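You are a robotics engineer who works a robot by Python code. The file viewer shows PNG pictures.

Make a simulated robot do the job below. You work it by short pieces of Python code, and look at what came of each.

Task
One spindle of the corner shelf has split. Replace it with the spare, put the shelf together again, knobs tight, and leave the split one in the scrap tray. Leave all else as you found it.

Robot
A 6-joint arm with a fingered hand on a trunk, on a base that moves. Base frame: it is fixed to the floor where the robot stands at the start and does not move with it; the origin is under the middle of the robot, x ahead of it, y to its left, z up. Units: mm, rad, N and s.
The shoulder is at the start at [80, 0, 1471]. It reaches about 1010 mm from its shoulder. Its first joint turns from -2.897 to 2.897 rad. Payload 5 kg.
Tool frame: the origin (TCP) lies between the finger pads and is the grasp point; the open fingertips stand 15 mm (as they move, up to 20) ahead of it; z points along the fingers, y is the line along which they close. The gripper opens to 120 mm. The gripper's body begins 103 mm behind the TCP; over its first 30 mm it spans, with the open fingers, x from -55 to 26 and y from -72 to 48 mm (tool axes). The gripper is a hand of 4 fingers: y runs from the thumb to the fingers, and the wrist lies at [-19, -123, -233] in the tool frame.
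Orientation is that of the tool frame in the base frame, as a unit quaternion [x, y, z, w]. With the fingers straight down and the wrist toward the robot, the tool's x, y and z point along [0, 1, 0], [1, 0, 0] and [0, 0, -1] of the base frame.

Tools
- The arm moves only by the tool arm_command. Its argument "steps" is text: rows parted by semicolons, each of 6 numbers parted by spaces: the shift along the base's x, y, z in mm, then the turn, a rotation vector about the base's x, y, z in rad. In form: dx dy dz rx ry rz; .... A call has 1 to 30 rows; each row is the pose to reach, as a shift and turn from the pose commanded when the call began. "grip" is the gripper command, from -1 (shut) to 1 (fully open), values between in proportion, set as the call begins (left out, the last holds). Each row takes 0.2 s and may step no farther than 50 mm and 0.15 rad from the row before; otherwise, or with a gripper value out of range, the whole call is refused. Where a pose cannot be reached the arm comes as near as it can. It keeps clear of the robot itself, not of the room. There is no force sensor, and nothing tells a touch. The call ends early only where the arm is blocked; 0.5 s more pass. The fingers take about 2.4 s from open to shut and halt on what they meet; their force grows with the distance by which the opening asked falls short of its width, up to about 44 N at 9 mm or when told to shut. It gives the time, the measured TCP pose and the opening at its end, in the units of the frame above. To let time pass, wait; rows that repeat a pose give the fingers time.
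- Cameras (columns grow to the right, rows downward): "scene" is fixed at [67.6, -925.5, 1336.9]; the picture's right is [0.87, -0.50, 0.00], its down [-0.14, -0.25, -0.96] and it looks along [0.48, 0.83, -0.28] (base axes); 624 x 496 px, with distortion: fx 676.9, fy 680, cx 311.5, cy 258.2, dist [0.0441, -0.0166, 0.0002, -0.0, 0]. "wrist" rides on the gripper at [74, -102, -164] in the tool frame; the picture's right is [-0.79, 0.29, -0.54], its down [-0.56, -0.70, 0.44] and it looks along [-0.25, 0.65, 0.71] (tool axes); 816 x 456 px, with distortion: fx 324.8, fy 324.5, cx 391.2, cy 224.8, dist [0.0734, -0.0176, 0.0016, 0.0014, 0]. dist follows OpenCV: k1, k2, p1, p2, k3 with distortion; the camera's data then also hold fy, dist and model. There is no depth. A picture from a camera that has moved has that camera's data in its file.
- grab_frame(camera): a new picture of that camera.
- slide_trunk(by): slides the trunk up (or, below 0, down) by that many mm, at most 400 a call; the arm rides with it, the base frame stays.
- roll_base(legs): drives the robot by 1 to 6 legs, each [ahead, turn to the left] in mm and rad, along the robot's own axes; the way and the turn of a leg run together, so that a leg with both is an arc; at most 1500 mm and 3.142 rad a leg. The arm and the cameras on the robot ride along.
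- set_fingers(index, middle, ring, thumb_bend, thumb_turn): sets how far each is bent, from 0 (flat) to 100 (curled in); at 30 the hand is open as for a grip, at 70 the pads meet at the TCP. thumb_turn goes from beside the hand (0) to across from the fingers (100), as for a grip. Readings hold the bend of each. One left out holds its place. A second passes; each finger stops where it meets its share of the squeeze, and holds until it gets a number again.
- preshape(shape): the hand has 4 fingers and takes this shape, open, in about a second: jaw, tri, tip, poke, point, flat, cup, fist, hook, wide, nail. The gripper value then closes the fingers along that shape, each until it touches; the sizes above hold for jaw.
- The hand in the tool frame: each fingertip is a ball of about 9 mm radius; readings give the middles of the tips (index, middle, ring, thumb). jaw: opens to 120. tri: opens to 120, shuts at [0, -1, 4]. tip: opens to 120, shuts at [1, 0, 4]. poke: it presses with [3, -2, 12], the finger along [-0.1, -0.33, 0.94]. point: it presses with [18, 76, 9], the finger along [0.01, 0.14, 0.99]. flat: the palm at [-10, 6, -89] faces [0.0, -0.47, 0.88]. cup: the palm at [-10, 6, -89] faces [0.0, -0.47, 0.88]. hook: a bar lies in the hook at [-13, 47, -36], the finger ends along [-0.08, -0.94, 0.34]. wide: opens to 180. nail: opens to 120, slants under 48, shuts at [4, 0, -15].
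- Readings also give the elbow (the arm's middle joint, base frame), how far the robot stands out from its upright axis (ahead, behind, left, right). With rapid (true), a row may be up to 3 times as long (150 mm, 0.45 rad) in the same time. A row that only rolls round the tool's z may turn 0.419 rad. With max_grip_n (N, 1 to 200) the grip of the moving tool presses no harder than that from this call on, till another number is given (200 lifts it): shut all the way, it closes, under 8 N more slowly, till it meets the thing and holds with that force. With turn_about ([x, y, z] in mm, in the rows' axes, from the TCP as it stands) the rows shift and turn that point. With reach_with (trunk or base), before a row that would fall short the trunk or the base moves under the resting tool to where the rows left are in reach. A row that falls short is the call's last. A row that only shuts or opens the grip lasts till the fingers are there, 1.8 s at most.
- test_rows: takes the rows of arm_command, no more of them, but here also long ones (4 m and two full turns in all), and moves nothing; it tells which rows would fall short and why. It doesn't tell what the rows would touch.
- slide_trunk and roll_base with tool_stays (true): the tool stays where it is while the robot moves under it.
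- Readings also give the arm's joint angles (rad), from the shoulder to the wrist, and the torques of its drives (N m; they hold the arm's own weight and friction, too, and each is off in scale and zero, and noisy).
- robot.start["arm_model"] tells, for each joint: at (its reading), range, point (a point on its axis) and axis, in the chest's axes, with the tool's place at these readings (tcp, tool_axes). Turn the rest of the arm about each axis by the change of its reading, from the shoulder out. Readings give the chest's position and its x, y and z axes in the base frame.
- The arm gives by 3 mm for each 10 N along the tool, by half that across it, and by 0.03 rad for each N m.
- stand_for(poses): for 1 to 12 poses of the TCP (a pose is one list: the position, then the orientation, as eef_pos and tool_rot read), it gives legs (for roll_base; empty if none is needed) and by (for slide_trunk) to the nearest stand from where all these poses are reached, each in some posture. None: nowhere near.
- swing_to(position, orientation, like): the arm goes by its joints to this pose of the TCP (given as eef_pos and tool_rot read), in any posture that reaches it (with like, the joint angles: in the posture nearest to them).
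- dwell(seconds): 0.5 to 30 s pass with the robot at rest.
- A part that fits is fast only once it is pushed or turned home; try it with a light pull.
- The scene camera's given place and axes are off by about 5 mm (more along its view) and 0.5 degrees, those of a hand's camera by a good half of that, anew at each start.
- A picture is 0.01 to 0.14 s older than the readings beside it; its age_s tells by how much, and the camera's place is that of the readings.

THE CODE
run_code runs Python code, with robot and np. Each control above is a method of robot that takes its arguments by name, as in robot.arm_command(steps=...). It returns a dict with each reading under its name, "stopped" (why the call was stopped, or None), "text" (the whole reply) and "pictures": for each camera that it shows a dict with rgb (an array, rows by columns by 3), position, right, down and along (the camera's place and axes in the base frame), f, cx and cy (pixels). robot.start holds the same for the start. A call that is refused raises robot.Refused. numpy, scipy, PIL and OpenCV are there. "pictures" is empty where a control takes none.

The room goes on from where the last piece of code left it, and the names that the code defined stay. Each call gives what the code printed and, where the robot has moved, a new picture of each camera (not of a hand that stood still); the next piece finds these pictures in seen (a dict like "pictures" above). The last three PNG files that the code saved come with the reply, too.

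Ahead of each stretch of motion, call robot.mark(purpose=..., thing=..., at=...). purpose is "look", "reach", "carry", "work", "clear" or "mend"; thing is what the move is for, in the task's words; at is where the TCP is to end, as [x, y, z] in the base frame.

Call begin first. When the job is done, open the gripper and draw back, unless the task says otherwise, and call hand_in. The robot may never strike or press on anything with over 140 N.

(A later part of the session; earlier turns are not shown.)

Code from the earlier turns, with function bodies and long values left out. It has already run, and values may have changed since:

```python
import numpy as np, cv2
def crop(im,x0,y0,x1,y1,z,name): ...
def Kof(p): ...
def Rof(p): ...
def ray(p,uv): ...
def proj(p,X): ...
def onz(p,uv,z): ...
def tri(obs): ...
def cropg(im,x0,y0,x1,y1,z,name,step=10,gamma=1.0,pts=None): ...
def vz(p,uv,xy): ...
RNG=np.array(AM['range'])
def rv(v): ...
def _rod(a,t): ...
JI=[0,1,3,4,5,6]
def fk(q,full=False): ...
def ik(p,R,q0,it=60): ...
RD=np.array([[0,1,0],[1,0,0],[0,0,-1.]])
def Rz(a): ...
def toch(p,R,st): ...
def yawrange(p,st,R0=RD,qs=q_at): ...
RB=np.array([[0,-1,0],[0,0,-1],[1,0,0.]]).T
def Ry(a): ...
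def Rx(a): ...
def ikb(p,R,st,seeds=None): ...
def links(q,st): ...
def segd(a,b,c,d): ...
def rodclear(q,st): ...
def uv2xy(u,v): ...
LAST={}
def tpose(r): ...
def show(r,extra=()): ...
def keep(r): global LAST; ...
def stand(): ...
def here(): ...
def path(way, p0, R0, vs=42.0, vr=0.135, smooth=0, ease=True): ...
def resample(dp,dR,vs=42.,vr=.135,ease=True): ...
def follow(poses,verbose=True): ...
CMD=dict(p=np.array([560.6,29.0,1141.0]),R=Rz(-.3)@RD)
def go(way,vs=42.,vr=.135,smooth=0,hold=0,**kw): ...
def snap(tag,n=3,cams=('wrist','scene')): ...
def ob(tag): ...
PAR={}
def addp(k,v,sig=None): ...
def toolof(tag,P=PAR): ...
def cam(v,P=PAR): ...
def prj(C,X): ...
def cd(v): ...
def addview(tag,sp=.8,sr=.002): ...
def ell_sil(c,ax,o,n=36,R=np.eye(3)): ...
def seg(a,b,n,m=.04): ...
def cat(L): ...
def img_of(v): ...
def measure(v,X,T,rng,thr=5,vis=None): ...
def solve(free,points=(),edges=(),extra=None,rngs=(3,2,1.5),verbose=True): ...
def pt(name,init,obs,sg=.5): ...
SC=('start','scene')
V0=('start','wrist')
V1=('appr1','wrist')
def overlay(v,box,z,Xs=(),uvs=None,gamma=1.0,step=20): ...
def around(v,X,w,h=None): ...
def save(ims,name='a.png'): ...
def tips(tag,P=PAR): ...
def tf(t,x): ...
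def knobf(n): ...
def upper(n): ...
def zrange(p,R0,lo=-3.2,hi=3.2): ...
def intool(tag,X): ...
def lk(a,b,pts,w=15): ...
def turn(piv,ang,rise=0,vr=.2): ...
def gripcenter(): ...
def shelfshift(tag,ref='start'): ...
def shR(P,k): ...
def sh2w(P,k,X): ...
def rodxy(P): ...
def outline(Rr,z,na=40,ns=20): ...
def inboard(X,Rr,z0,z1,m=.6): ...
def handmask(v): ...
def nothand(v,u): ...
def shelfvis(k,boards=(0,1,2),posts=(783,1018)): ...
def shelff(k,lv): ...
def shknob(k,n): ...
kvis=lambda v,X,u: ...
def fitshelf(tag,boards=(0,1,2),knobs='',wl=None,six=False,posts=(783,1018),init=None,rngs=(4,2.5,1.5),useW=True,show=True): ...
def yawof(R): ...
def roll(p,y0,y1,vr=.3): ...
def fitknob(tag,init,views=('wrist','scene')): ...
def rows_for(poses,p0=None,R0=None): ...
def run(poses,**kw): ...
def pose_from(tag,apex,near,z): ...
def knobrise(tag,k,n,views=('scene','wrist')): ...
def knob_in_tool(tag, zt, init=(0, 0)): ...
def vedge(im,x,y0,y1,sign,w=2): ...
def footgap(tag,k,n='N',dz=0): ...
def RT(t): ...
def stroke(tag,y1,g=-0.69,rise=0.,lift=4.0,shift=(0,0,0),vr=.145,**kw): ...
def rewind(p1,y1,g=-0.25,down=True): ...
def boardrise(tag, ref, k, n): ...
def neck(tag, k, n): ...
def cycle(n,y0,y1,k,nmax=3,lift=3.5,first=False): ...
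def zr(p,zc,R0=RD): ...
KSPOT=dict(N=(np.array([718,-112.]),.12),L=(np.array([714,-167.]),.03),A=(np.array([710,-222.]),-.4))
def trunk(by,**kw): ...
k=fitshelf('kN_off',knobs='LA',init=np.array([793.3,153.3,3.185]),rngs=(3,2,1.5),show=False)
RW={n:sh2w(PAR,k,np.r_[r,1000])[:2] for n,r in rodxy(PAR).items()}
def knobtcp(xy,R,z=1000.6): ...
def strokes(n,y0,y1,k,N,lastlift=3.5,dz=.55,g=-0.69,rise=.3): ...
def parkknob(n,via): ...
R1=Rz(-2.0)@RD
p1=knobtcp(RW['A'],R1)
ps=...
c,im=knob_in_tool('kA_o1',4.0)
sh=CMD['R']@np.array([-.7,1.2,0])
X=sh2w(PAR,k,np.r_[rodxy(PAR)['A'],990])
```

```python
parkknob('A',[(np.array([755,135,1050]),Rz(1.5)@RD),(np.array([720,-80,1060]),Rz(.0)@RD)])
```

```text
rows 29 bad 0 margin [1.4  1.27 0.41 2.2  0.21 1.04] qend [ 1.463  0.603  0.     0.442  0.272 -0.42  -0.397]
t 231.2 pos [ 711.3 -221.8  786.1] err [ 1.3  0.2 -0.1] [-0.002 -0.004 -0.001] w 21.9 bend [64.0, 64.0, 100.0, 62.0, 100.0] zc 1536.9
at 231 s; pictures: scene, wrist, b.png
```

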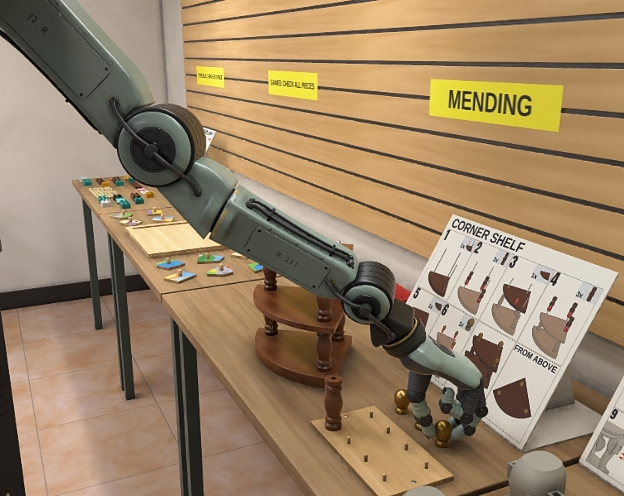

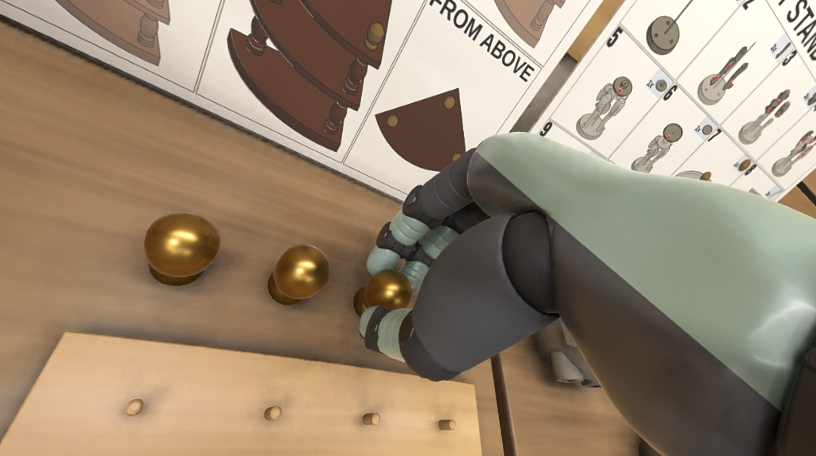

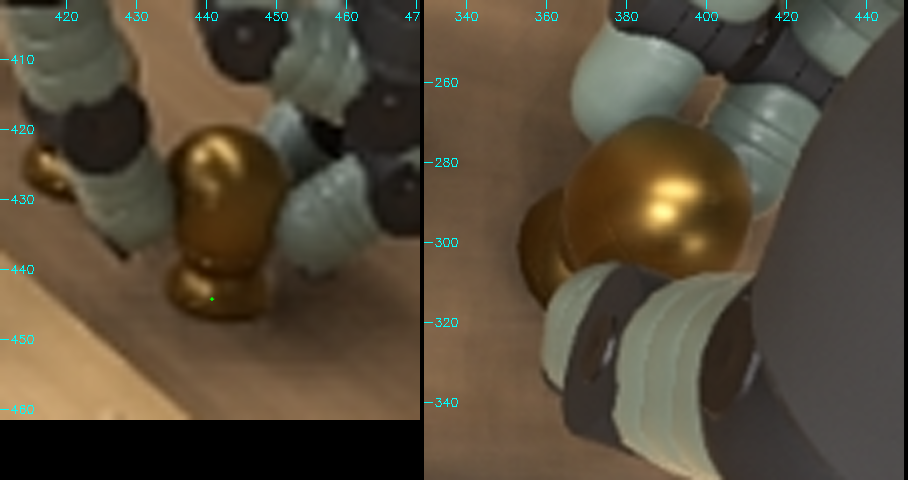

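```python
robot.mark(purpose='clear',thing='knob',at=[710,-222,860])
r=run([(CMD['p'],CMD['R'])],grip=-0.25);o=snap('kA_rel');addview('kA_rel',1.)
for t in('aftertrunk','kN_t4','kA_t1','kL_t1'):
    if 'v_'+t not in PAR: addview(t,1.)
addp('tab',[487,.1007,760.5],[20,.05,1])
def tabf(y0,y1): return lambda P,o: seg([P['tab'][0]+P['tab'][1]*y0,y0,P['tab'][2]],[P['tab'][0]+P['tab'][1]*y1,y1,P['tab'][2]],50)
ET=[dict(v=v,f=tabf(*yy),vis=lambda v,X,u:np.ones(len(X),bool),s=1.,k=kk,thr=3) for v,yy,kk in [(V0,(440,650),2),(('aftertrunk','wrist'),(400,650),2),(('kN_t4','wrist'),(-50,600),2),(('kN_o3','wrist'),(-50,600),2),(V1,(-250,330),2)]]
M=solve(['tab'],(),ET,rngs=(4,2,1))
save([overlay(e['v'],(0,0,560,456),1.3,[e['f'](PAR,0)[0]],step=0) for e in (ET[0],ET[2])],'a.png')
save([overlay(SC,(140,270,340,496),3,[tabf(-250,660)(PAR,0)[0]]),overlay(V1,(0,0,240,150),3.5)],'b.png')
C=cd(V0);print([onz(C,u,z).round() for u,z in [((233,266),760.5),((223,264.5),760.5),((187,207),768),((227,214),768),((231,177.5),768),((193,169.5),768),((375,109),760.5)]])
```

```text
t 232.7 pos [ 709.6 -220.3  785.4] err [-0.4  1.7 -0.8] [-0.001 -0.003 -0.001] w 45.1 bend [55.0, 55.0, 96.0, 55.0, 100.0] zc 1536.9
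tab [501.666   0.087 757.85 ] +- [0.152 0.    0.443]
edge [(50, 0.24), (50, 0.37), (50, 0.61), (50, 0.85), (45, 0.35)]
[array([559., 659., 760.]), array([553., 671., 760.]), array([599., 760., 768.]), array([623., 714., 768.]), array([685., 748., 768.]), array([659., 794., 768.]), array([1122.,  618.,  760.])]
at 233 s; pictures: scene, wrist, a.png, b.png
```

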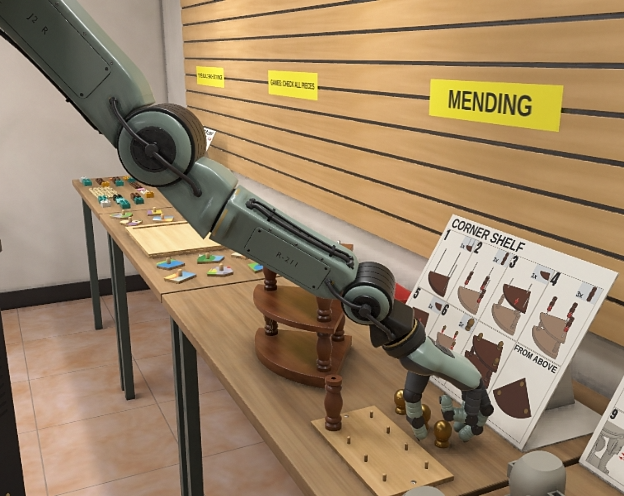

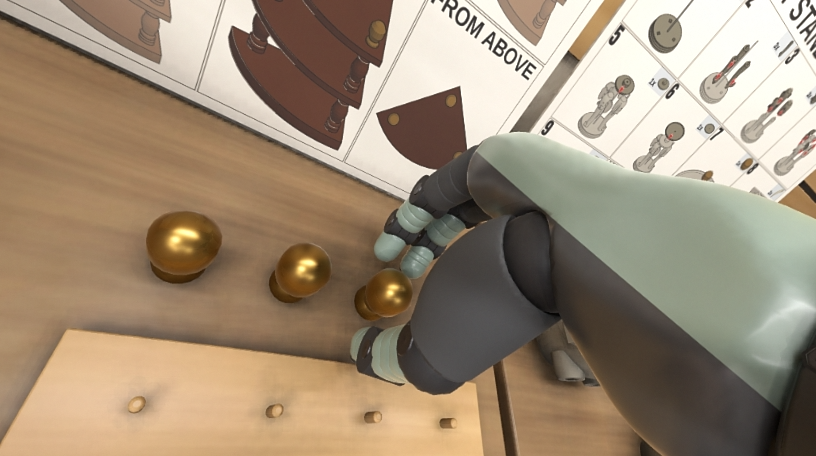

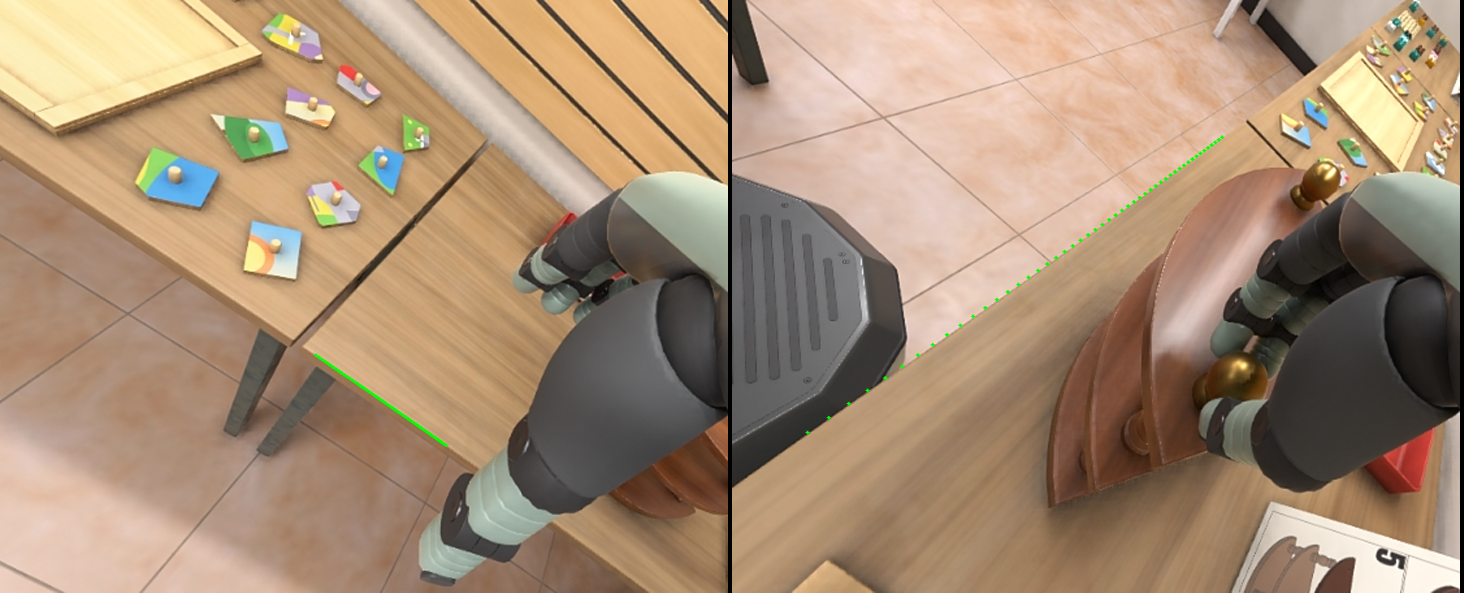

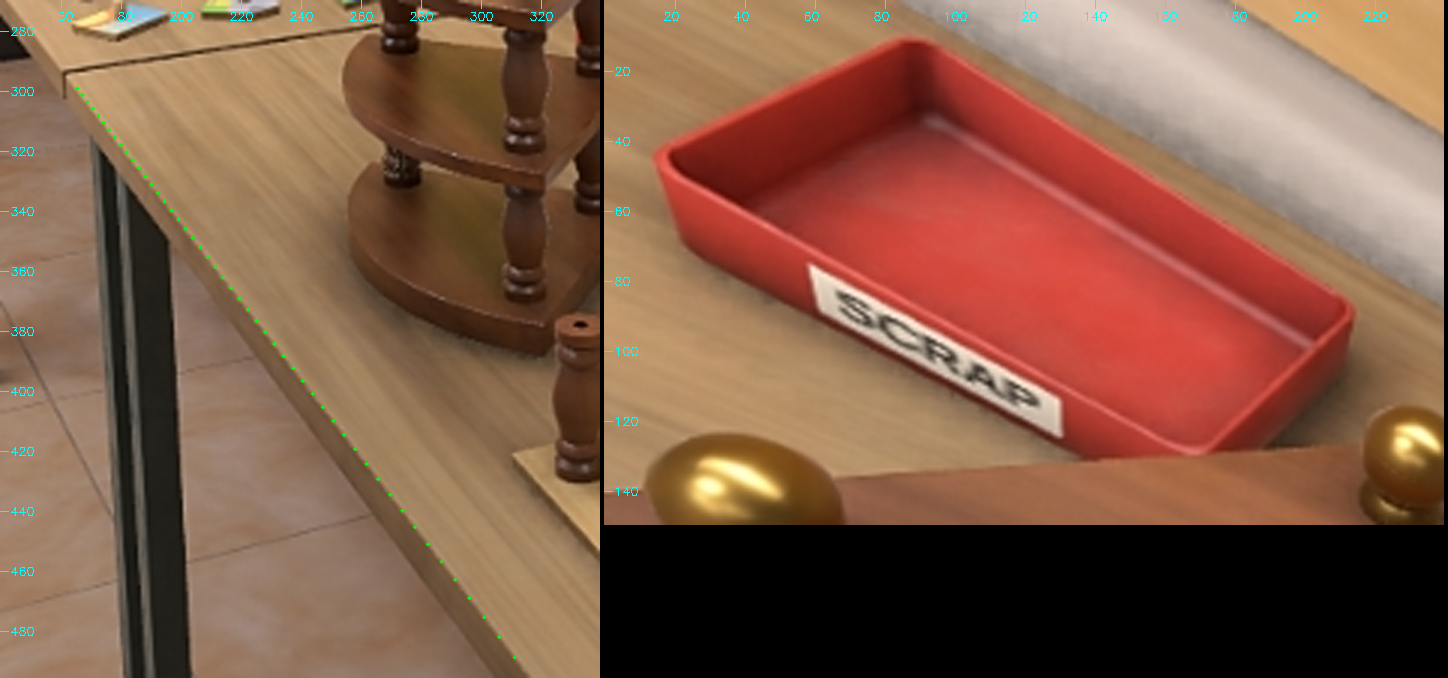

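```python
TU=np.array([.0867,.9962]);TV=np.array([.9962,-.0867]);TO=np.array([501.5,0]);TAZ=-.0868
def poly(apex,az,R=198.6):
    t=az+np.pi+np.linspace(-np.pi/4,np.pi/4,60);A=apex+R*np.c_[np.cos(t),np.sin(t)];s_=np.linspace(0,1,60)[:,None]
    return np.vstack([apex+(A[0]-apex)*s_,A,A[-1]+(apex-A[-1])*s_])
def pd(a,b): return np.linalg.norm(a[:,None]-b[None],axis=2).min()
shp=poly(PAR[k][:2],PAR[k][2]-np.pi);sun=np.array([[599,760],[611,737],[623,714],[654,731],[685,748.]])
DEP=27.
def park(u,psi,clr=6):
    az=TAZ+psi;d=np.array([np.cos(az),np.sin(az)]);vt=-(clr+9.5+11*abs(np.sin(psi)));tip=TO+u*TU+vt*TV;apex=tip+d*(198.6-DEP);com=apex-119.2*d
    return dict(tip=tip,az=az,apex=apex,com=(com-TO)@TV,poly=poly(apex,az))
for psi in(.25,.35,.45,.55):
    for u in(310,330,350,370):
        b=park(u,psi);print(psi,u,'shelf',round(pd(b['poly'],shp)),'com',round(b['com']),[(u2,round(pd(park(u2,ps2)['poly'],b['poly'])),round(pd(park(u2,ps2)['poly'],sun))) for u2,ps2 in((570,psi),(590,psi),(610,psi))])
```

```text
0.25 310 shelf 1 com 33 [(570, 25, 49), (590, 42, 32), (610, 59, 14)]
0.25 330 shelf 12 com 33 [(570, 8, 49), (590, 25, 32), (610, 42, 14)]
0.25 350 shelf 22 com 33 [(570, 1, 49), (590, 8, 32), (610, 25, 14)]
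0.25 370 shelf 32 com 33 [(570, 1, 49), (590, 1, 32), (610, 8, 14)]
0.35 310 shelf 5 com 30 [(570, 37, 49), (590, 55, 31), (610, 73, 13)]
0.35 330 shelf 13 com 30 [(570, 19, 49), (590, 37, 31), (610, 55, 13)]
0.35 350 shelf 21 com 30 [(570, 1, 49), (590, 19, 31), (610, 37, 13)]
0.35 370 shelf 30 com 30 [(570, 0, 49), (590, 1, 31), (610, 19, 13)]
0.45 310 shelf 5 com 27 [(570, 47, 48), (590, 66, 29), (610, 85, 10)]
0.45 330 shelf 11 com 27 [(570, 28, 48), (590, 47, 29), (610, 66, 10)]
0.45 350 shelf 18 com 27 [(570, 9, 48), (590, 28, 29), (610, 47, 10)]
0.45 370 shelf 24 com 27 [(570, 0, 48), (590, 9, 29), (610, 28, 10)]
0.55 310 shelf 1 com 23 [(570, 54, 45), (590, 74, 26), (610, 93, 6)]
0.55 330 shelf 6 com 23 [(570, 35, 45), (590, 54, 26), (610, 74, 6)]
0.55 350 shelf 11 com 23 [(570, 15, 45), (590, 35, 26), (610, 54, 6)]
0.55 370 shelf 19 com 23 [(570, 1, 45), (590, 15, 26), (610, 35, 6)]
at 233 s; pictures: none, as the robot has not moved
```

```python
PK=dict(top=park(590,.33),mid=park(347,.33))
def RBd(az,pitch=0.08,roll_=0): return Rz(az)@Ry(-pitch)@Rx(roll_)@RB
def boardtcp(tipxy,zmid,R): return np.r_[tipxy,zmid]-R@np.array([0,-.7,4.5])
AZ=PAR[k][2]-np.pi;TIP=sh2w(PAR,k,[198.6-DEP,0,0])[:2];print(AZ,TIP,PK['top']['tip'],PK['mid']['tip'])
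st=stand()
for zc in(1536,1470,1430,1390):
    s_=st[:3]+(zc,);print(zc)
    for nm,p,R in[('top',boardtcp(TIP,971.6,RBd(AZ)),RBd(AZ)),('pre',boardtcp(TIP,971.6,RBd(AZ))-[70,0,0],RBd(AZ)),('up',boardtcp(TIP,1020,RBd(AZ)),RBd(AZ)),('mid',boardtcp(TIP,874,RBd(AZ)),RBd(AZ)),('premid',boardtcp(TIP,874,RBd(AZ))-[60,0,0],RBd(AZ))]+[(n,boardtcp(b['tip'],766,RBd(b['az'])),RBd(b['az'])) for n,b in PK.items()]+[(n+'pre',boardtcp(b['tip'],766,RBd(b['az']))-[55,14,0],RBd(b['az'])) for n,b in PK.items()]:
        q,ok=ikb(p,R,s_,[[.4,-.2,0,1.8,-.6,-.8,-2.3]]);dz=st[3]-zc
        t=robot.test_rows(steps=rows_for([(np.array([600,-100,1000+0.]),Rz(-.4)@RD),(np.array([520,100,1050.]),Rz(-.3)@Rx(-.8)@Ry(-.8)@RD@Rz(1.2)),(p+[0,0,dz],R)]))['text'].split('\n')[0]
        print('  ',nm,ok,q,np.round(links(q,s_)[1]),t[:90])
```

```text
0.044895721388409804 [622.077 146.451] [533.661 589.411] [512.593 347.334]
1536
   top True [ 0.666 -0.334  0.     1.829 -0.293 -0.515 -2.794] [  47.   83. 1139.] would fall short: row 2, 3 (row 2: the arm would meet the robot's body; short by 121.0 mm 
   pre True [ 0.579 -0.496  0.     1.929 -0.472 -0.489 -2.579] [ -11.   57. 1160.] would fall short: row 2, 3 (row 2: the arm would meet the robot's body; short by 121.0 mm 
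   up True [ 0.666 -0.348  0.     1.982 -0.238 -0.648 -2.86 ] [  41.   82. 1140.] would fall short: row 2, 3 (row 2: the arm would meet the robot's body; short by 121.0 mm 
   mid True [ 0.666 -0.256  0.     1.468 -0.595 -0.256 -2.471] [  77.   90. 1132.] would fall short: row 2, 3 (row 2: the arm would meet the robot's body; short by 121.0 mm 
   premid True [ 0.596 -0.386  0.     1.558 -0.85  -0.27  -2.18 ] [  29.   71. 1144.] would fall short: row 2, 3 (row 2: the arm would meet the robot's body; short by 121.0 mm 
   top False [-0.372  0.414  0.     0.435 -1.376 -0.667 -1.116] [ 204.  293. 1179.] would fall short: row 2, 3 (row 2: the arm would meet the robot's body; short by 121.0 mm 
   mid True [-0.13  -0.057  0.     0.883 -1.601 -0.626 -1.058] [ 150.  117. 1127.] would fall short: row 2, 3 (row 2: the arm would meet the robot's body; short by 121.0 mm 
   toppre False [-0.478  0.344  0.     0.526 -1.317 -0.798 -1.114] [ 178.  274. 1166.] would fall short: row 2, 3 (row 2: the arm would meet the robot's body; short by 121.0 mm 
   midpre True [-0.325 -0.147  0.     0.973 -1.476 -0.769 -1.049] [ 134.   84. 1128.] would fall short: row 2, 3 (row 2: the arm would meet the robot's body; short by 121.0 mm 
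1470
   top True [ 0.666 -0.349  0.     2.034 -0.223 -0.698 -2.879] [  41.   82. 1074.] would fall short: row 2, 3 (row 2: the arm would meet the robot's body; short by 121.0 mm 
   pre True [ 0.579 -0.523  0.     2.138 -0.358 -0.656 -2.715] [ -21.   54. 1098.] would fall short: row 2, 3 (row 2: the arm would meet the robot's body; short by 121.0 mm 
   up True [ 0.666 -0.34   0.     2.169 -0.192 -0.84  -2.921] [  44.   83. 1073.] would fall short: row 2, 3 (row 2: the arm would meet the robot's body; short by 121.0 mm 
   mid True [ 0.666 -0.316  0.     1.721 -0.348 -0.429 -2.732] [  54.   85. 1071.] would fall short: row 2, 3 (row 2: the arm would meet the robot's body; short by 121.0 mm 
   premid True [ 0.596 -0.452  0.     1.808 -0.52  -0.414 -2.529] [   4.   64. 1087.] would fall short: row 2, 3 (row 2: the arm would meet the robot's body; short by 121.0 mm 
   top False [-0.368  0.402  0.     0.571 -1.297 -0.791 -1.258] [ 203.  289. 1111.] would fall short: row 2, 3 (row 2: the arm would meet the robot's body; short by 121.0 mm 
   mid True [-0.13  -0.197  0.     1.277 -1.264 -0.661 -1.476] [ 119.   69. 1063.] would fall short: row 2, 3 (row 2: the arm would meet the robot's body; short by 121.0 mm 
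   toppre True [-0.477  0.429  0.     0.448 -1.346 -0.89  -1.092] [ 185.  304. 1116.] would fall short: row 2, 3 (row 2: the arm would meet the robot's body; short by 121.0 mm 
   midpre True [-0.325 -0.281  0.     1.343 -1.247 -0.819 -1.373] [ 114.   33. 1068.] would fall short: row 2, 3 (row 2: the arm would meet the robot's body; short by 121.0 mm 
1430
   top True [ 0.666 -0.343  0.     2.147 -0.197 -0.815 -2.915] [  43.   83. 1034.] would fall short: row 2, 3 (row 2: the arm would meet the robot's body; short by 121.0 mm 
   pre True [ 0.579 -0.524  0.     2.256 -0.313 -0.766 -2.773] [ -21.   54. 1058.] would fall short: row 2, 3 (row 2: the arm would meet the robot's body; short by 121.0 mm 
   up True [ 0.666 -0.318  0.     2.273 -0.174 -0.964 -2.951] [  53.   85. 1031.] would fall short: row 2, 3 (row 2: the arm would meet the robot's body; short by 121.0 mm 
   mid True [ 0.666 -0.337  0.     1.856 -0.281 -0.538 -2.808] [  45.   83. 1033.] would fall short: row 2, 3 (row 2: the arm would meet the robot's body; short by 121.0 mm 
   premid True [ 0.596 -0.478  0.     1.944 -0.421 -0.512 -2.64 ] [  -6.   61. 1051.] would fall short: row 2, 3 (row 2: the arm would meet the robot's body; short by 121.0 mm 
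   top True [-0.369  0.393  0.     0.667 -1.238 -0.854 -1.354] [ 202.  286. 1069.] would fall short: row 2, 3 (row 2: the arm would meet the robot's body; short by 121.0 mm 
   mid True [-0.13  -0.252  0.     1.458 -1.12  -0.709 -1.662] [ 107.   50. 1026.] would fall short: row 2, 3 (row 2: the arm would meet the robot's body; short by 121.0 mm 
   toppre True [-0.477  0.283  0.     0.843 -1.167 -0.968 -1.388] [ 173.  251. 1050.] would fall short: row 2, 3 (row 2: the arm would meet the robot's body; short by 121.0 mm 
   midpre True [-0.325 -0.336  0.     1.52  -1.145 -0.863 -1.525] [ 106.   13. 1033.] would fall short: row 2, 3 (row 2: the arm would meet the robot's body; short by 121.0 mm 
1390
   top True [ 0.666 -0.324  0.     2.252 -0.177 -0.937 -2.945] [ 51.  84. 992.] would fall short: row 2, 3 (row 2: the arm would meet the robot's body; short by 121.0 mm 
   pre True [ 0.579 -0.512  0.     2.367 -0.28  -0.885 -2.822] [ -17.   55. 1016.] would fall short: row 2, 3 (row 2: the arm would meet the robot's body; short by 121.0 mm 
   up True [ 0.666 -0.28   0.     2.369 -0.161 -1.096 -2.977] [ 68.  88. 988.] would fall short: row 2, 3 (row 2: the arm would meet the robot's body; short by 121.0 mm 
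   mid True [ 0.666 -0.348  0.     1.982 -0.238 -0.648 -2.86 ] [ 41.  82. 994.] would fall short: row 2, 3 (row 2: the arm would meet the robot's body; short by 121.0 mm 
   premid True [ 0.595 -0.495  0.     2.072 -0.354 -0.615 -2.718] [ -11.   59. 1013.] would fall short: row 2, 3 (row 2: the arm would meet the robot's body; short by 121.0 mm 
   top True [-0.369  0.304  0.     0.943 -1.098 -0.929 -1.576] [ 192.  255. 1013.] would fall short: row 2, 3 (row 2: the arm would meet the robot's body; short by 121.0 mm 
   mid True [-0.13  -0.293  0.     1.618 -1.005 -0.766 -1.817] [ 98.  36. 989.] would fall short: row 2, 3 (row 2: the arm would meet the robot's body; short by 121.0 mm 
   toppre True [-0.477  0.217  0.     1.071 -1.074 -1.039 -1.561] [ 168.  227. 1001.] would fall short: row 2, 3 (row 2: the arm would meet the robot's body; short by 121.0 mm 
   midpre True [-0.325 -0.379  0.     1.677 -1.062 -0.915 -1.657] [100.  -3. 998.] would fall short: row 2, 3 (row 2: the arm would meet the robot's body; short by 121.0 mm
at 233 s; pictures: scene, wrist
```

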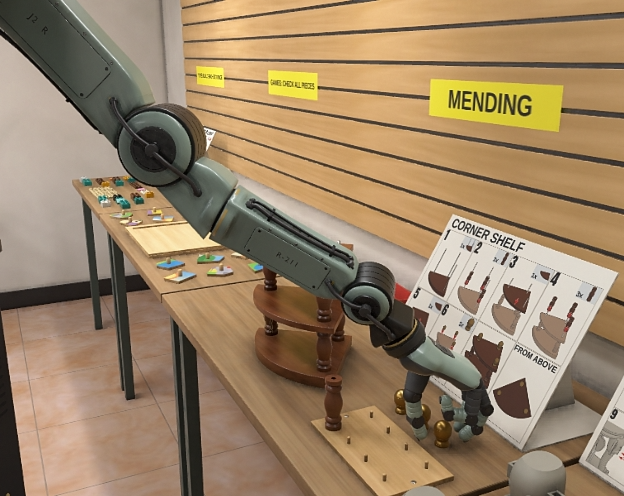

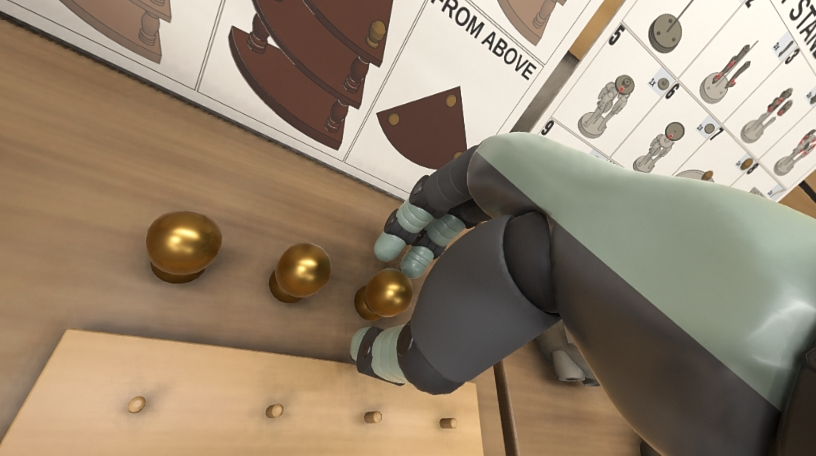

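```python
def fkw(q,st=None):
    st=st or stand();P,R=fk(q);M=Rz(st[2]);return M@P+[st[0],st[1],st[3]],M@R
def jpath(qs,pend=None,pstart=None,st=None,n=60,smooth=0):
    # dense poses along a joint-space polyline; model offsets blended out at both ends
    Q=np.vstack([np.linspace(a,b,n,endpoint=False) for a,b in zip(qs[:-1],qs[1:])]+[qs[-1]])
    if smooth:
        Q=np.array([Q[i-min(smooth,i,len(Q)-1-i):i+min(smooth,i,len(Q)-1-i)+1].mean(0) for i in range(len(Q))])
    D=[fkw(q,st) for q in Q];return [d[0] for d in D],[d[1] for d in D],Q
def tst(poses,dz=0):
    ps=[(p+[0,0,dz],R) for p,R in poses]
    if len(ps)>30: ps=[ps[i] for i in np.unique(np.linspace(0,len(ps)-1,30).round().astype(int))]
    return robot.test_rows(steps=rows_for(ps))['text'].split('\n')[0][:330]
Rg=RBd(AZ);pg=boardtcp(TIP,971.6,Rg)
for zc in(1536,1440):
    s_=st[:3]+(zc,);dz=st[3]-zc
    q0,ok0=ik(*toch([690,-200,950],CMD['R'],s_),LAST['joint angles'])
    for back in(70,50):
        qp,ok=ikb(pg-[back,0,0],Rg,s_,[[.4,-.2,0,1.8,-.6,-.8,-2.3]])
        dp,dR,Q=jpath([q0,qp],st=s_);ps=resample(dp,dR,80,.27,False)
        print(zc,back,len(ps),tst(ps,dz))
    print(np.round([p for p,R in ps]))
```

```text
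1536 70 13 would fall short: row 11, 12, 13 (row 11: the arm would meet the robot's body; short by 29.0 mm and 0.227 rad; no clear posture reaches the last pose from here; it does with the base 100.0 mm ahead and 0.0 to the left; it does with the tool turned by [0.035, 0.0, -0.524] rad about the base axes; with reach_with the robot looks f
1536 50 13 would fall short: row 11, 12, 13 (row 11: the arm would meet the robot's body; short by 9.0 mm and 0.07 rad; no clear posture reaches the last pose from here; it does with the base 100.0 mm ahead and 0.0 to the left; it does with the tool turned by [0.052, -0.367, -0.367] rad about the base axes; with reach_with the robot looks 
[[ 684. -171.  933.]
 [ 678. -145.  920.]
 [ 671. -121.  910.]
 [ 664.  -98.  905.]
 [ 657.  -75.  903.]
 [ 650.  -51.  905.]
 [ 643.  -27.  909.]
 [ 636.   -2.  916.]
 [ 627.   26.  925.]
 [ 616.   54.  936.]
 [ 603.   84.  947.]
 [ 587.  115.  959.]
 [ 568.  146.  971.]]
1440 70 13 would fall short: row 11, 12, 13 (row 11: the arm would meet the robot's body; short by 33.0 mm and 0.262 rad; no clear posture reaches the last pose from here; it does with the base 100.0 mm ahead and 0.0 to the left; it does with the tool turned by [0.035, 0.0, -0.524] rad about the base axes; with reach_with the robot looks f
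1440 50 13 would fall short: row 11, 12, 13 (row 11: the arm would meet the robot's body; short by 13.0 mm and 0.105 rad; no clear posture reaches the last pose from here; it does with the base 100.0 mm ahead and 0.0 to the left; it does with the tool turned by [0.035, 0.0, -0.524] rad about the base axes; with reach_with the robot looks f
[[ 686. -170.  932.]
 [ 680. -143.  918.]
 [ 674. -117.  908.]
 [ 668.  -93.  901.]
 [ 661.  -69.  899.]
 [ 654.  -45.  900.]
 [ 647.  -21.  904.]
 [ 638.    5.  911.]
 [ 629.   31.  920.]
 [ 617.   59.  931.]
 [ 603.   88.  944.]
 [ 587.  117.  957.]
 [ 568.  146.  971.]]
at 233 s; pictures: scene, wrist
```

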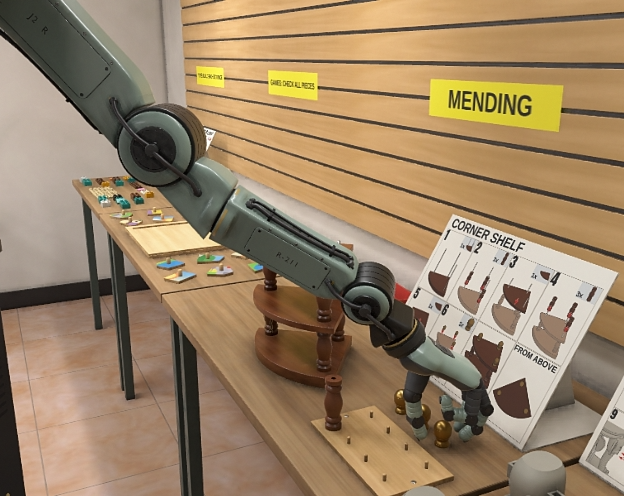

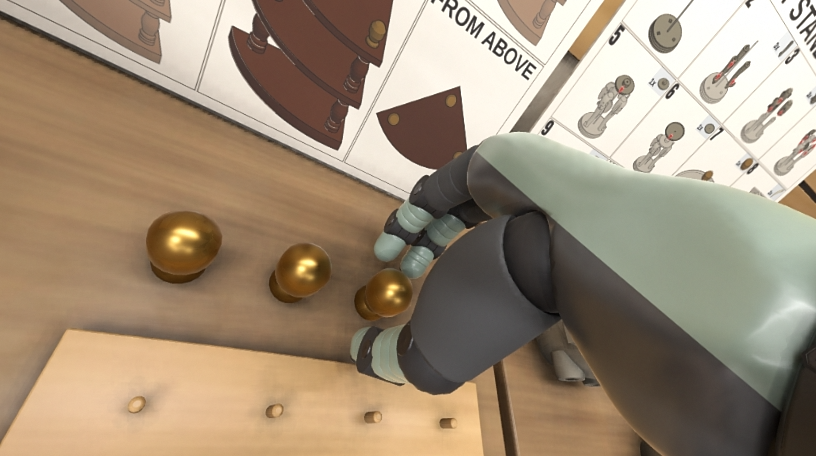

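```python
C1=cd(V1);CS=cd(SC)
trayFR,_=tri([(C1,(168,130)),(CS,(363,305))]);trayBL,_=tri([(C1,(88,11)),(CS,(380.5,273.3))]);print(trayFR,trayBL)
TRAY=np.array([onz(C1,u,798)[:2] for u in [(15,45),(88,10.5),(214.5,88),(168,131)]]);print(TRAY,TRAY.mean(0))
def caps(a,b,ra,rb,n=5): t=np.linspace(0,1,n)[:,None];return np.c_[np.array(a)+(np.array(b,float)-a)*t,ra+(rb-ra)*t]
def handsph(w):
    a=w/2+9;L=[]
    for x in(11,-11):
        p=[(x,a,5),(x,a+13,-9),(x,max(a+14,47),-38),(x,30,-90)];L+=[caps(p[0],p[1],9,11,3),caps(p[1],p[2],11,13,4),caps(p[2],p[3],13,15,5)]
    p=[(0,-a,3),(0,-a-11,-20),(0,-max(a+10,42),-60),(8,-45,-110)];L+=[caps(p[0],p[1],10,13,3),caps(p[1],p[2],13,16,4),caps(p[2],p[3],16,24,5)]
    L+=[caps((-36,25,-90),(-36,35,-42),14,12),caps((-36,35,-42),(-36,0,-42),12,11,4),caps((-35,0,-42),(-33,-8,-70),10,9,3)]
    L+=[caps((-14,5,-130),(-15,-45,-155),42,40,4),caps((-15,-45,-155),(-19,-123,-233),40,55,6),caps((20,-100,-178),(74,-102,-164),12,22,4)]
    return np.vstack(L)
def sd_board(X,apex,az,z0,z1,R=198.6):
    Y=(X[:,:2]-apex)@Rz(az+np.pi)[:2,:2];d2=np.maximum(np.hypot(Y[:,0],Y[:,1])-R,(np.abs(Y[:,1])-Y[:,0])*.7071);dz=np.maximum(z0-X[:,2],X[:,2]-z1)
    return np.where((d2>0)&(dz>0),np.hypot(d2,dz),np.maximum(d2,dz))
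def sd_cyl(X,c,r,z0,z1):
    d2=np.linalg.norm(X[:,:2]-c,axis=1)-r;dz=np.maximum(z0-X[:,2],X[:,2]-z1);return np.where((d2>0)&(dz>0),np.hypot(d2,dz),np.maximum(d2,dz))
def sd_table(X):
    d2=-((X[:,:2]-TO)@TV);dz=np.maximum(730-X[:,2],X[:,2]-761);return np.where((d2>0)&(dz>0),np.hypot(d2,dz),np.maximum(d2,dz))
def sd_tray(X):
    d=np.min([np.linalg.norm(X[:,None,:2]-np.linspace(TRAY[i],TRAY[(i+1)%4],30)[None],axis=2).min(1) for i in range(4)],0)-3;dz=X[:,2]-799
    return np.where((d>0)&(dz>0),np.hypot(d,dz),np.maximum(d,dz))
def sd_card(X):
    v=(X[:,:2]-TO)@TV;u=(X[:,:2]-TO)@TU;return np.maximum(np.maximum(-(v-325)*.87+(X[:,2]-761)*.5,np.abs(u+55)-220),X[:,2]-1020)
OBST={}
def setshelf(k,boards=(0,1,2),up='NLA',low='NLA',knobs=''):
    for n in [n for n in OBST if n.startswith('sh_')]: del OBST[n]
    ap,az=PAR[k][:2].copy(),PAR[k][2]-np.pi;D=PAR['shd']
    for b in boards: OBST['sh_b%d'%b]=lambda X,b=b:sd_board(X,ap,az,D[1+2*b],D[2+2*b])
    for n,r in rodxy(PAR).items():
        c=sh2w(PAR,k,np.r_[r,1000])[:2];OBST['sh_rod'+n]=lambda X,c=c:sd_cyl(X,c,3,782,988.5)
        if n in up: OBST['sh_up'+n]=lambda X,c=c:sd_cyl(X,c,15,880,966)
        if n in low: OBST['sh_low'+n]=lambda X,c=c:sd_cyl(X,c,15,782,869)
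        if n in knobs: OBST['sh_kn'+n]=lambda X,c=c:sd_cyl(X,c,14,977,1018)
OBST.update(table=sd_table,tray=sd_tray,card=sd_card,spare=lambda X:sd_cyl(X,np.array([587,-105]),15,761,853))
for n,(p,y) in KSPOT.items(): OBST['knob'+n]=lambda X,p=p:sd_cyl(X,p,14,760,801)
OBST['eleph']=lambda X:sd_cyl(X,np.array([660,-440]),90,760,850)
def clear(poses,w=45,held=None,skip=(),st=None,q0=None,lim=30):
    st=st or stand();q=np.array(LAST['joint angles'] if q0 is None else q0);S=handsph(w);best={}
    if held is not None: S=np.vstack([S,held])
    Q=[];bad=0
    for i,(p,R) in enumerate(poses):
        q2,ok=ik(*toch(p,R,st),q,40);bad+=(not ok) or np.abs(q2-q).max()>.7;q=q2;Q.append(q);l=links(q,st)
        A=np.vstack([np.c_[p+S[:,:3]@R.T,S[:,3]],caps(l[2],l[1],48,65,10)])
        for n,f_ in OBST.items():
            if n in skip: continue
            d=f_(A[:,:3])-A[:,3];j=d.argmin()
            if n not in best or d[j]<best[n][0]: best[n]=(round(float(d[j])),i,np.round((A[j,:3]-p)@R).astype(int).tolist())
    Q=np.array(Q);print('rows',len(poses),'bad',bad,'margin',np.round(np.minimum(Q-RNG[:,0],RNG[:,1]-Q).min(0)[JI],2),'min|q6|',np.abs(Q[:,5]).min().round(2),'maxdq',np.abs(np.diff(Q,axis=0)).max().round(2) if len(Q)>1 else 0)
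    print({n:v for n,v in best.items() if v[0]<lim});return Q
setshelf(k)
ZC=1445;s_=st[:3]+(ZC,);dz=st[3]-ZC
pA=np.array([700,-215,930.]);q0,_=ik(*toch(pA,CMD['R'],s_),LAST['joint angles'])
pB=np.array([590,250,1085.]);qB,ok=ikb(pB,RBd(AZ+.1),s_,[[.4,-.2,0,1.8,-.6,-.8,-2.3]])
qm=(q0+qB)/2;pm,Rm=fkw(qm,s_);qm,ok2=ik(*toch([640,20,1110],Rm,s_),qm);print(ok,ok2,pm)
dp,dR,Q=jpath([q0,qm,qB],st=s_,smooth=25);ps=resample(dp,dR)
ps2=path([(np.array([580,240,pg[2]+10]),RBd(AZ+.1)),(np.array([582,205,pg[2]]),RBd(AZ+.05)),(pg,Rg)],*ps[-1],smooth=20)
Q=clear(ps+ps2,50,st=s_,q0=q0);print(tst(ps+ps2,dz));print(np.round([p for p,R in ps[::3]]))
```

```text
[886.172 245.577 801.175] [1054.03   411.815  799.693]
[[ 927.78   436.802]
 [1055.925  413.132]
 [1021.587  219.85 ]
 [ 886.901  245.645]] [973.048 328.857]
True True [694.502  25.591 962.093]
rows 34 bad 0 margin [1.42 0.76 0.18 2.43 0.38 0.1 ] min|q6| 0.77 maxdq 0.16
{'sh_b1': (29, 33, [11, 48, -38]), 'sh_b2': (11, 33, [-36, 0, -42])}
would fall short: row 27, 28, 29, 30 (row 27: the arm would meet the robot's body; short by 75.0 mm and 0.0 rad; the last pose is in reach with the trunk moved by -100.0 mm; with reach_with the robot looks for a place from which the rows are in reach)
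[[ 701. -206.  935.]
 [ 701. -153.  968.]
 [ 694. -101. 1006.]
 [ 679.  -50. 1046.]
 [ 663.   -0. 1074.]
 [ 650.   49. 1090.]
 [ 642.   99. 1094.]
 [ 632.  152. 1090.]
 [ 613.  206. 1087.]
 [ 590.  250. 1085.]]
at 233 s; pictures: scene, wrist
```

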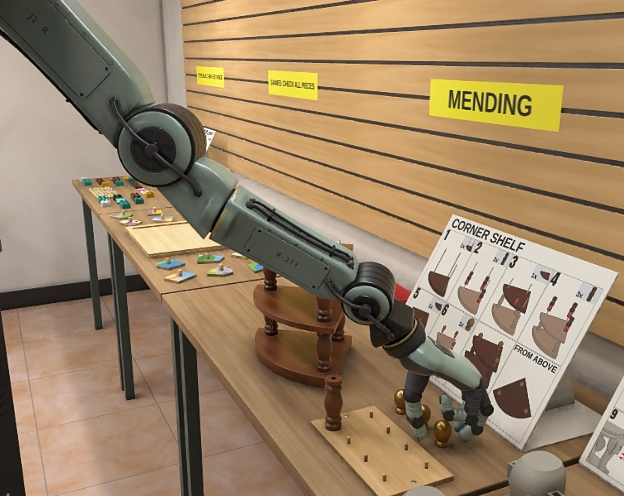

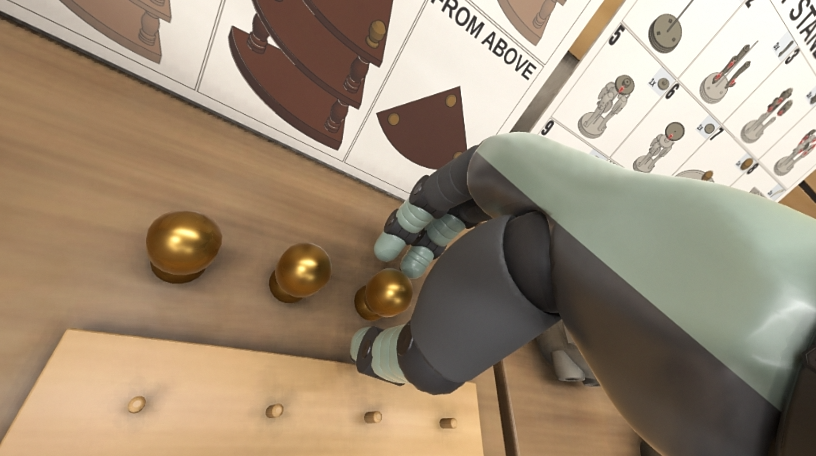

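```python
def emu(poses,s_):
    cur=stand();M=Rz(cur[2]);out=[]
    for p,R in poses:
        pc,Rc=toch(p,R,s_);out.append((M@pc+[cur[0],cur[1],cur[3]],M@Rc))
    return out
def tstq(qs):
    dp,dR,Q=jpath([np.array(LAST['joint angles']),np.array([1.0,.3,0,1.8,-.3,-1,-1.5])]+qs);n=len(qs)
    idx=list(range(12,121,12))+[120+60*i+j for i in range(n) for j in(20,40,60)]
    t=robot.test_rows(steps=rows_for([(dp[i],dR[i]) for i in idx]))['text'].split('\n')[0];return 'ok' if t.startswith('every') else t[18:95]
def legto(st,a,t):
    c=a if abs(t)<1e-6 else 2*a/t*np.sin(t/2);return (st[0]+c*np.cos(st[2]+t/2),st[1]+c*np.sin(st[2]+t/2),st[2]+t)
for a,t in[(0,0),(-50,0),(-70,0),(0,.5),(-30,.4),(-40,.3),(-50,.5)]:
    s_=legto(st,a,t)+(1440,);print(a,t,np.round(s_,2),'shoulder',np.round([s_[0]+80*np.cos(s_[2]),s_[1]+80*np.sin(s_[2])]))
    for nm,p,R in[('top',pg,Rg),('pre',pg-[50,0,0],Rg),('premid',pg-[50,0,97],Rg),('up',pg+[0,0,45],Rg)]:
        q,ok=ikb(p,R,s_,[[s_[2]-.3,-.2,0,1.8,-.6,-.8,-2.3]]);print('    ',nm,ok,np.round(q,2),np.round(fk(q,True)[2][2]),tstq([q]))
```

```text
0 0 [  90.2    42.5     0.88 1440.  ] shoulder [141. 104.]
Traceback (most recent call last):
  File "code56", line 16, in <module>
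    q,ok=ikb(p,R,s_,[[s_[2]-.3,-.2,0,1.8,-.6,-.8,-2.3]]);print('    ',nm,ok,np.round(q,2),np.round(fk(q,True)[2][2]),tstq([q]))
                                                                                                                     ~~~~^^^^^
  File "code56", line 10, in tstq
    t=robot.test_rows(steps=rows_for([(dp[i],dR[i]) for i in idx]))['text'].split('\n')[0];return 'ok' if t.startswith('every') else t[18:95]
                                       ~~^^^
IndexError: list index out of range
at 233 s; pictures: none, as the robot has not moved
```

```python
def tstq(qs):
    dp,dR,Q=jpath([np.array(LAST['joint angles']),np.array([1.0,.3,0,1.8,-.3,-1,-1.5])]+qs);n=len(qs)
    idx=list(range(12,61,12))+[60+60*i+j for i in range(n) for j in(15,30,45,60)]
    t=robot.test_rows(steps=rows_for([(dp[i],dR[i]) for i in idx]))['text'].split('\n')[0];return 'ok' if t.startswith('every') else t[18:105]
for a,t in[(0,0),(-50,0),(-70,0),(0,.5),(-30,.4),(-40,.3),(-50,.5)]:
    s_=legto(st,a,t)+(1440,);print(a,t,np.round(s_,2),'shoulder',np.round([s_[0]+80*np.cos(s_[2]),s_[1]+80*np.sin(s_[2])]))
    for nm,p,R in[('top',pg,Rg),('pre',pg-[50,0,0],Rg),('premid',pg-[50,0,97],Rg),('up',pg+[0,0,45],Rg)]:
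        q,ok=ikb(p,R,s_,[[s_[2]-.3,-.2,0,1.8,-.6,-.8,-2.3]]);print('    ',nm,ok,np.round(q,2),np.round(fk(q,True)[2][2]),tstq([q]))
```

```text
0 0 [  90.2    42.5     0.88 1440.  ] shoulder [141. 104.]
     top True [ 0.67 -0.35  0.    2.12 -0.2  -0.79 -2.91] [   0.   63. -396.] row 9 (row 9: the arm would meet the robot's body; short by 18.0 mm and 0.087 rad; the 
     pre True [ 0.61 -0.47  0.    2.2  -0.28 -0.75 -2.81] [ -44.   86. -380.] row 9 (row 9: the arm would meet the robot's body; short by 72.0 mm and 0.349 rad; no c
     premid True [ 0.61 -0.45  0.    1.9  -0.41 -0.49 -2.65] [ -37.   81. -383.] row 9 (row 9: the arm would meet the robot's body; short by 78.0 mm and 0.332 rad; no c
     up True [ 0.67 -0.33  0.    2.24 -0.18 -0.92 -2.94] [   6.   58. -398.] row 9 (row 9: the arm would meet the robot's body; short by 8.0 mm and 0.052 rad; the l
-50 0 [  58.33    3.97    0.88 1440.  ] shoulder [109.  66.]
     top True [ 0.56 -0.24  0.    2.04 -0.32 -0.84 -2.77] [  29.   31. -405.] ok
     pre True [ 0.49 -0.36  0.    2.13 -0.4  -0.83 -2.67] [ -15.   50. -395.] row 9 (row 9: the arm would meet the robot's body; short by 37.0 mm and 0.175 rad; the 
     premid True [ 0.49 -0.35  0.    1.84 -0.55 -0.58 -2.48] [ -10.   48. -396.] row 9 (row 9: the arm would meet the robot's body; short by 39.0 mm and 0.157 rad; the 
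     up True [ 0.56 -0.22  0.    2.16 -0.29 -0.97 -2.82] [  36.   27. -406.] ok
-70 0 [  45.59  -11.44    0.88 1440.  ] shoulder [97. 50.]
     top True [ 0.52 -0.2   0.    2.   -0.35 -0.85 -2.73] [  43.   21. -407.] ok
     pre True [ 0.45 -0.31  0.    2.1  -0.43 -0.86 -2.64] [  -0.   39. -399.] row 9 (row 9: the arm would meet the robot's body; short by 14.0 mm and 0.07 rad; the l
     premid True [ 0.45 -0.3   0.    1.8  -0.58 -0.61 -2.43] [   3.   37. -400.] row 9 (row 9: the arm would meet the robot's body; short by 11.0 mm and 0.052 rad; the 
     up True [ 0.52 -0.18  0.    2.12 -0.32 -0.98 -2.79] [  51.   16. -408.] ok
0 0.5 [  90.2    42.5     1.38 1440.  ] shoulder [105. 121.]
     top False [ 1.25 -0.26  0.    2.06 -0.09 -0.79 -3.  ] [  59.   65. -403.] ok
     pre True [ 1.23 -0.39  0.    2.15 -0.13 -0.76 -2.99] [  40.  112. -391.] ok
     premid True [ 1.23 -0.37  0.    1.85 -0.2  -0.48 -2.91] [  42.  106. -393.] ok
     up False [ 1.25 -0.24  0.    2.17 -0.08 -0.93 -3.  ] [  61.   57. -404.] ok
-30 0.4 [  76.15   16.22    1.28 1440.  ] shoulder [99. 93.]
     top True [ 1.06 -0.24  0.    2.03 -0.21 -0.81 -2.9 ] [  52.   50. -405.] ok
     pre True [ 1.01 -0.36  0.    2.13 -0.27 -0.79 -2.83] [  23.   90. -395.] ok
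     premid True [ 1.01 -0.35  0.    1.83 -0.38 -0.53 -2.69] [  26.   86. -396.] ok
     up True [ 1.06 -0.21  0.    2.15 -0.18 -0.95 -2.94] [  56.   42. -406.] ok
-40 0.3 [  69.68    8.34    1.18 1440.  ] shoulder [100.  82.]
     top True [ 0.92 -0.23  0.    2.03 -0.25 -0.82 -2.86] [  46.   44. -405.] ok
     pre True [ 0.87 -0.35  0.    2.12 -0.31 -0.81 -2.77] [  12.   80. -395.] ok
     premid True [ 0.87 -0.34  0.    1.83 -0.44 -0.55 -2.61] [  16.   76. -397.] ok
     up True [ 0.92 -0.21  0.    2.15 -0.22 -0.95 -2.9 ] [  51.   37. -406.] ok
-50 0.5 [  69.08   -2.25    1.38 1440.  ] shoulder [84. 76.]
     top True [ 1.12 -0.19  0.    2.   -0.25 -0.83 -2.85] [  63.   34. -407.] ok
     pre True [ 1.06 -0.31  0.    2.09 -0.31 -0.82 -2.78] [  38.   76. -399.] ok
     premid True [ 1.06 -0.3   0.    1.8  -0.44 -0.56 -2.61] [  40.   73. -400.] ok
     up True [ 1.12 -0.17  0.    2.11 -0.23 -0.96 -2.89] [  67.   27. -408.] ok
at 233 s; pictures: scene, wrist
```

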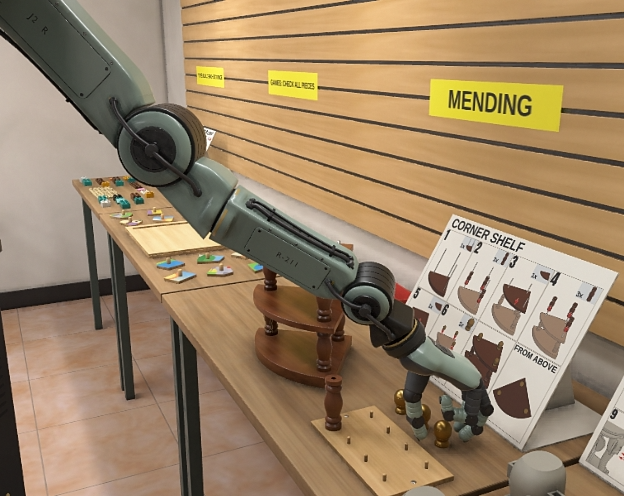

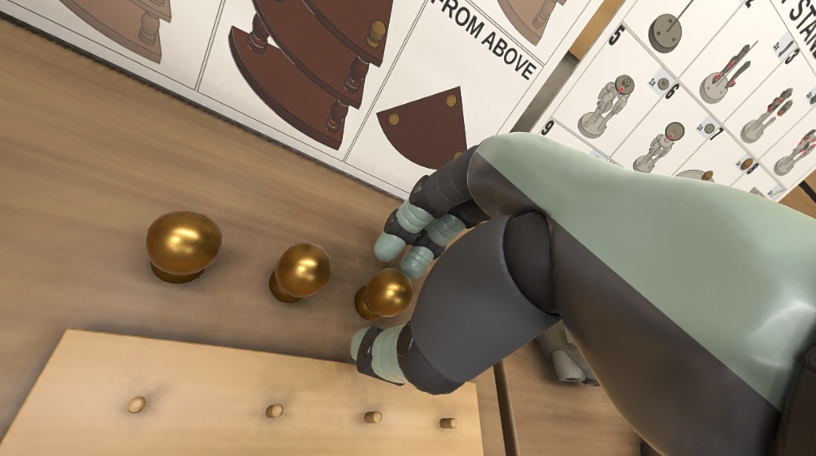

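```python
sn=legto(st,-60,.35);print(np.round(sn,2))
for zc in (1410,):
    s_=sn+(zc,)
    L_=[('top',pg,Rg),('pre',pg-[55,0,0],Rg),('premid',pg-[55,0,97],Rg),('mid',pg-[0,0,97],Rg),('up',pg+[0,0,45],Rg),('side',np.array([560,330,1010.]),RBd(.2))]
    for n,b in PK.items():
        R=RBd(b['az']);p=boardtcp(b['tip'],766,R);L_+=[('P'+n,p,R),('P'+n+'pre',p-[55,14,0],R),('P'+n+'hi',p+[0,0,220],R),('P'+n+'prehi',p+[-55,-14,150],R)]
    for nm,p,R in L_:
        q,ok=ikb(p,R,s_,[[s_[2]-.5,-.2,0,1.8,-.6,-.8,-2.3]]);print('    ',nm,ok,np.round(q,2),np.round(fk(q,True)[2][2]),tstq([q]))
_st=st;st=sn+(1536,)
for zc in(1558,1520,1480,1440,1410): print(zc,{n:zr(np.r_[r,1006],zc) for n,r in RW.items()},[zr(np.r_[p,787],zc) for p,y in KSPOT.values()],[zr(np.r_[p,825],zc) for p in[(652,-165),(578,-211),(643,-269)]],[zr(np.r_[r,1050],zc) for r in RW.values()])
st=_st
```

```text
[60.75 -9.42  1.23]
     top True [ 0.93 -0.18  0.    2.07 -0.27 -0.92 -2.84] [  60.   27. -407.] ok
     pre True [ 0.86 -0.31  0.    2.18 -0.34 -0.92 -2.75] [  23.   66. -399.] ok
     premid True [ 0.86 -0.32  0.    1.91 -0.45 -0.65 -2.6 ] [  21.   69. -398.] ok
     mid True [ 0.93 -0.19  0.    1.8  -0.36 -0.65 -2.71] [  56.   32. -407.] ok
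     up True [ 0.93 -0.14  0.    2.18 -0.25 -1.06 -2.88] [  68.   16. -408.] ok
     side True [ 0.44 -0.08  0.    2.1  -0.54 -1.16 -2.56] [  86.   -3. -409.] ok
     Ptop False [ 0.06  0.59  0.    0.38 -1.33 -0.76 -1.27] [ 339.  -15. -316.] ok
     Ptoppre True [-0.04  0.43  0.    0.67 -1.2  -0.88 -1.4 ] [ 286.    7. -353.] ok
     Ptophi True [ 0.06  0.37  0.    1.44 -0.81 -1.2  -2.15] [ 264.  -10. -365.] ok
     Ptopprehi True [-0.04  0.28  0.    1.37 -0.9  -1.17 -1.96] [ 230.    5. -380.] ok
     Pmid True [ 0.3  -0.13  0.    1.42 -1.02 -0.68 -1.83] [  67.    4. -409.] ok
     Pmidpre True [ 0.17 -0.23  0.    1.5  -1.06 -0.79 -1.72] [  26.    9. -405.] ok
     Pmidhi True [ 0.3  -0.17  0.    2.11 -0.63 -1.14 -2.44] [  52.    9. -408.] ok
     Pmidprehi True [ 0.17 -0.3   0.    2.01 -0.79 -1.05 -2.16] [  -1.   13. -401.] ok
1558 {'A': [-1.5, 1.4], 'N': [-2.6, 2.3], 'L': [-2.0, 2.3]} [None, None, None] [[-1.6, 0.5], [-2.0, 0.7], [-1.3, -0.0]] [[-1.7, 1.5], [-1.7, 2.1], [-1.5, 2.6]]
1520 {'A': [-1.6, 1.5], 'N': [-1.8, 2.6], 'L': [-1.6, 2.5]} [[-1.0, 0.1], [-1.0, -0.1], None] [[-1.8, 0.7], [-2.3, 1.0], [-1.6, 0.3]] [[-1.8, 1.7], [-1.5, 1.7], [-1.3, 2.2]]
1480 {'A': [-1.8, 1.7], 'N': [-1.5, 1.8], 'L': [-1.3, 2.3]} [[-1.4, 0.5], [-1.4, 0.2], [-1.2, 0.1]] [[-2.1, 1.0], [-2.6, 1.3], [-1.9, 0.5]] [[-1.9, 1.8], [-1.3, 1.5], [-1.1, 1.9]]
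1440 {'A': [-1.9, 1.8], 'N': [-1.4, 1.5], 'L': [-1.1, 1.9]} [[-1.6, 0.7], [-1.6, 0.5], [-1.5, 0.4]] [[-2.3, 1.2], [-2.8, 1.5], [-2.1, 0.8]] [[-1.7, 1.9], [-1.2, 1.3], [-0.9, 1.7]]
1410 {'A': [-1.9, 1.8], 'N': [-1.2, 1.4], 'L': [-1.0, 1.8]} [[-1.8, 0.9], [-1.8, 0.7], [-1.6, 0.5]] [[-2.4, 1.3], [-3.1, 1.7], [-2.2, 0.9]] [[-1.4, 1.9], [-1.0, 1.2], [-0.8, 1.6]]
at 233 s; pictures: scene, wrist
```

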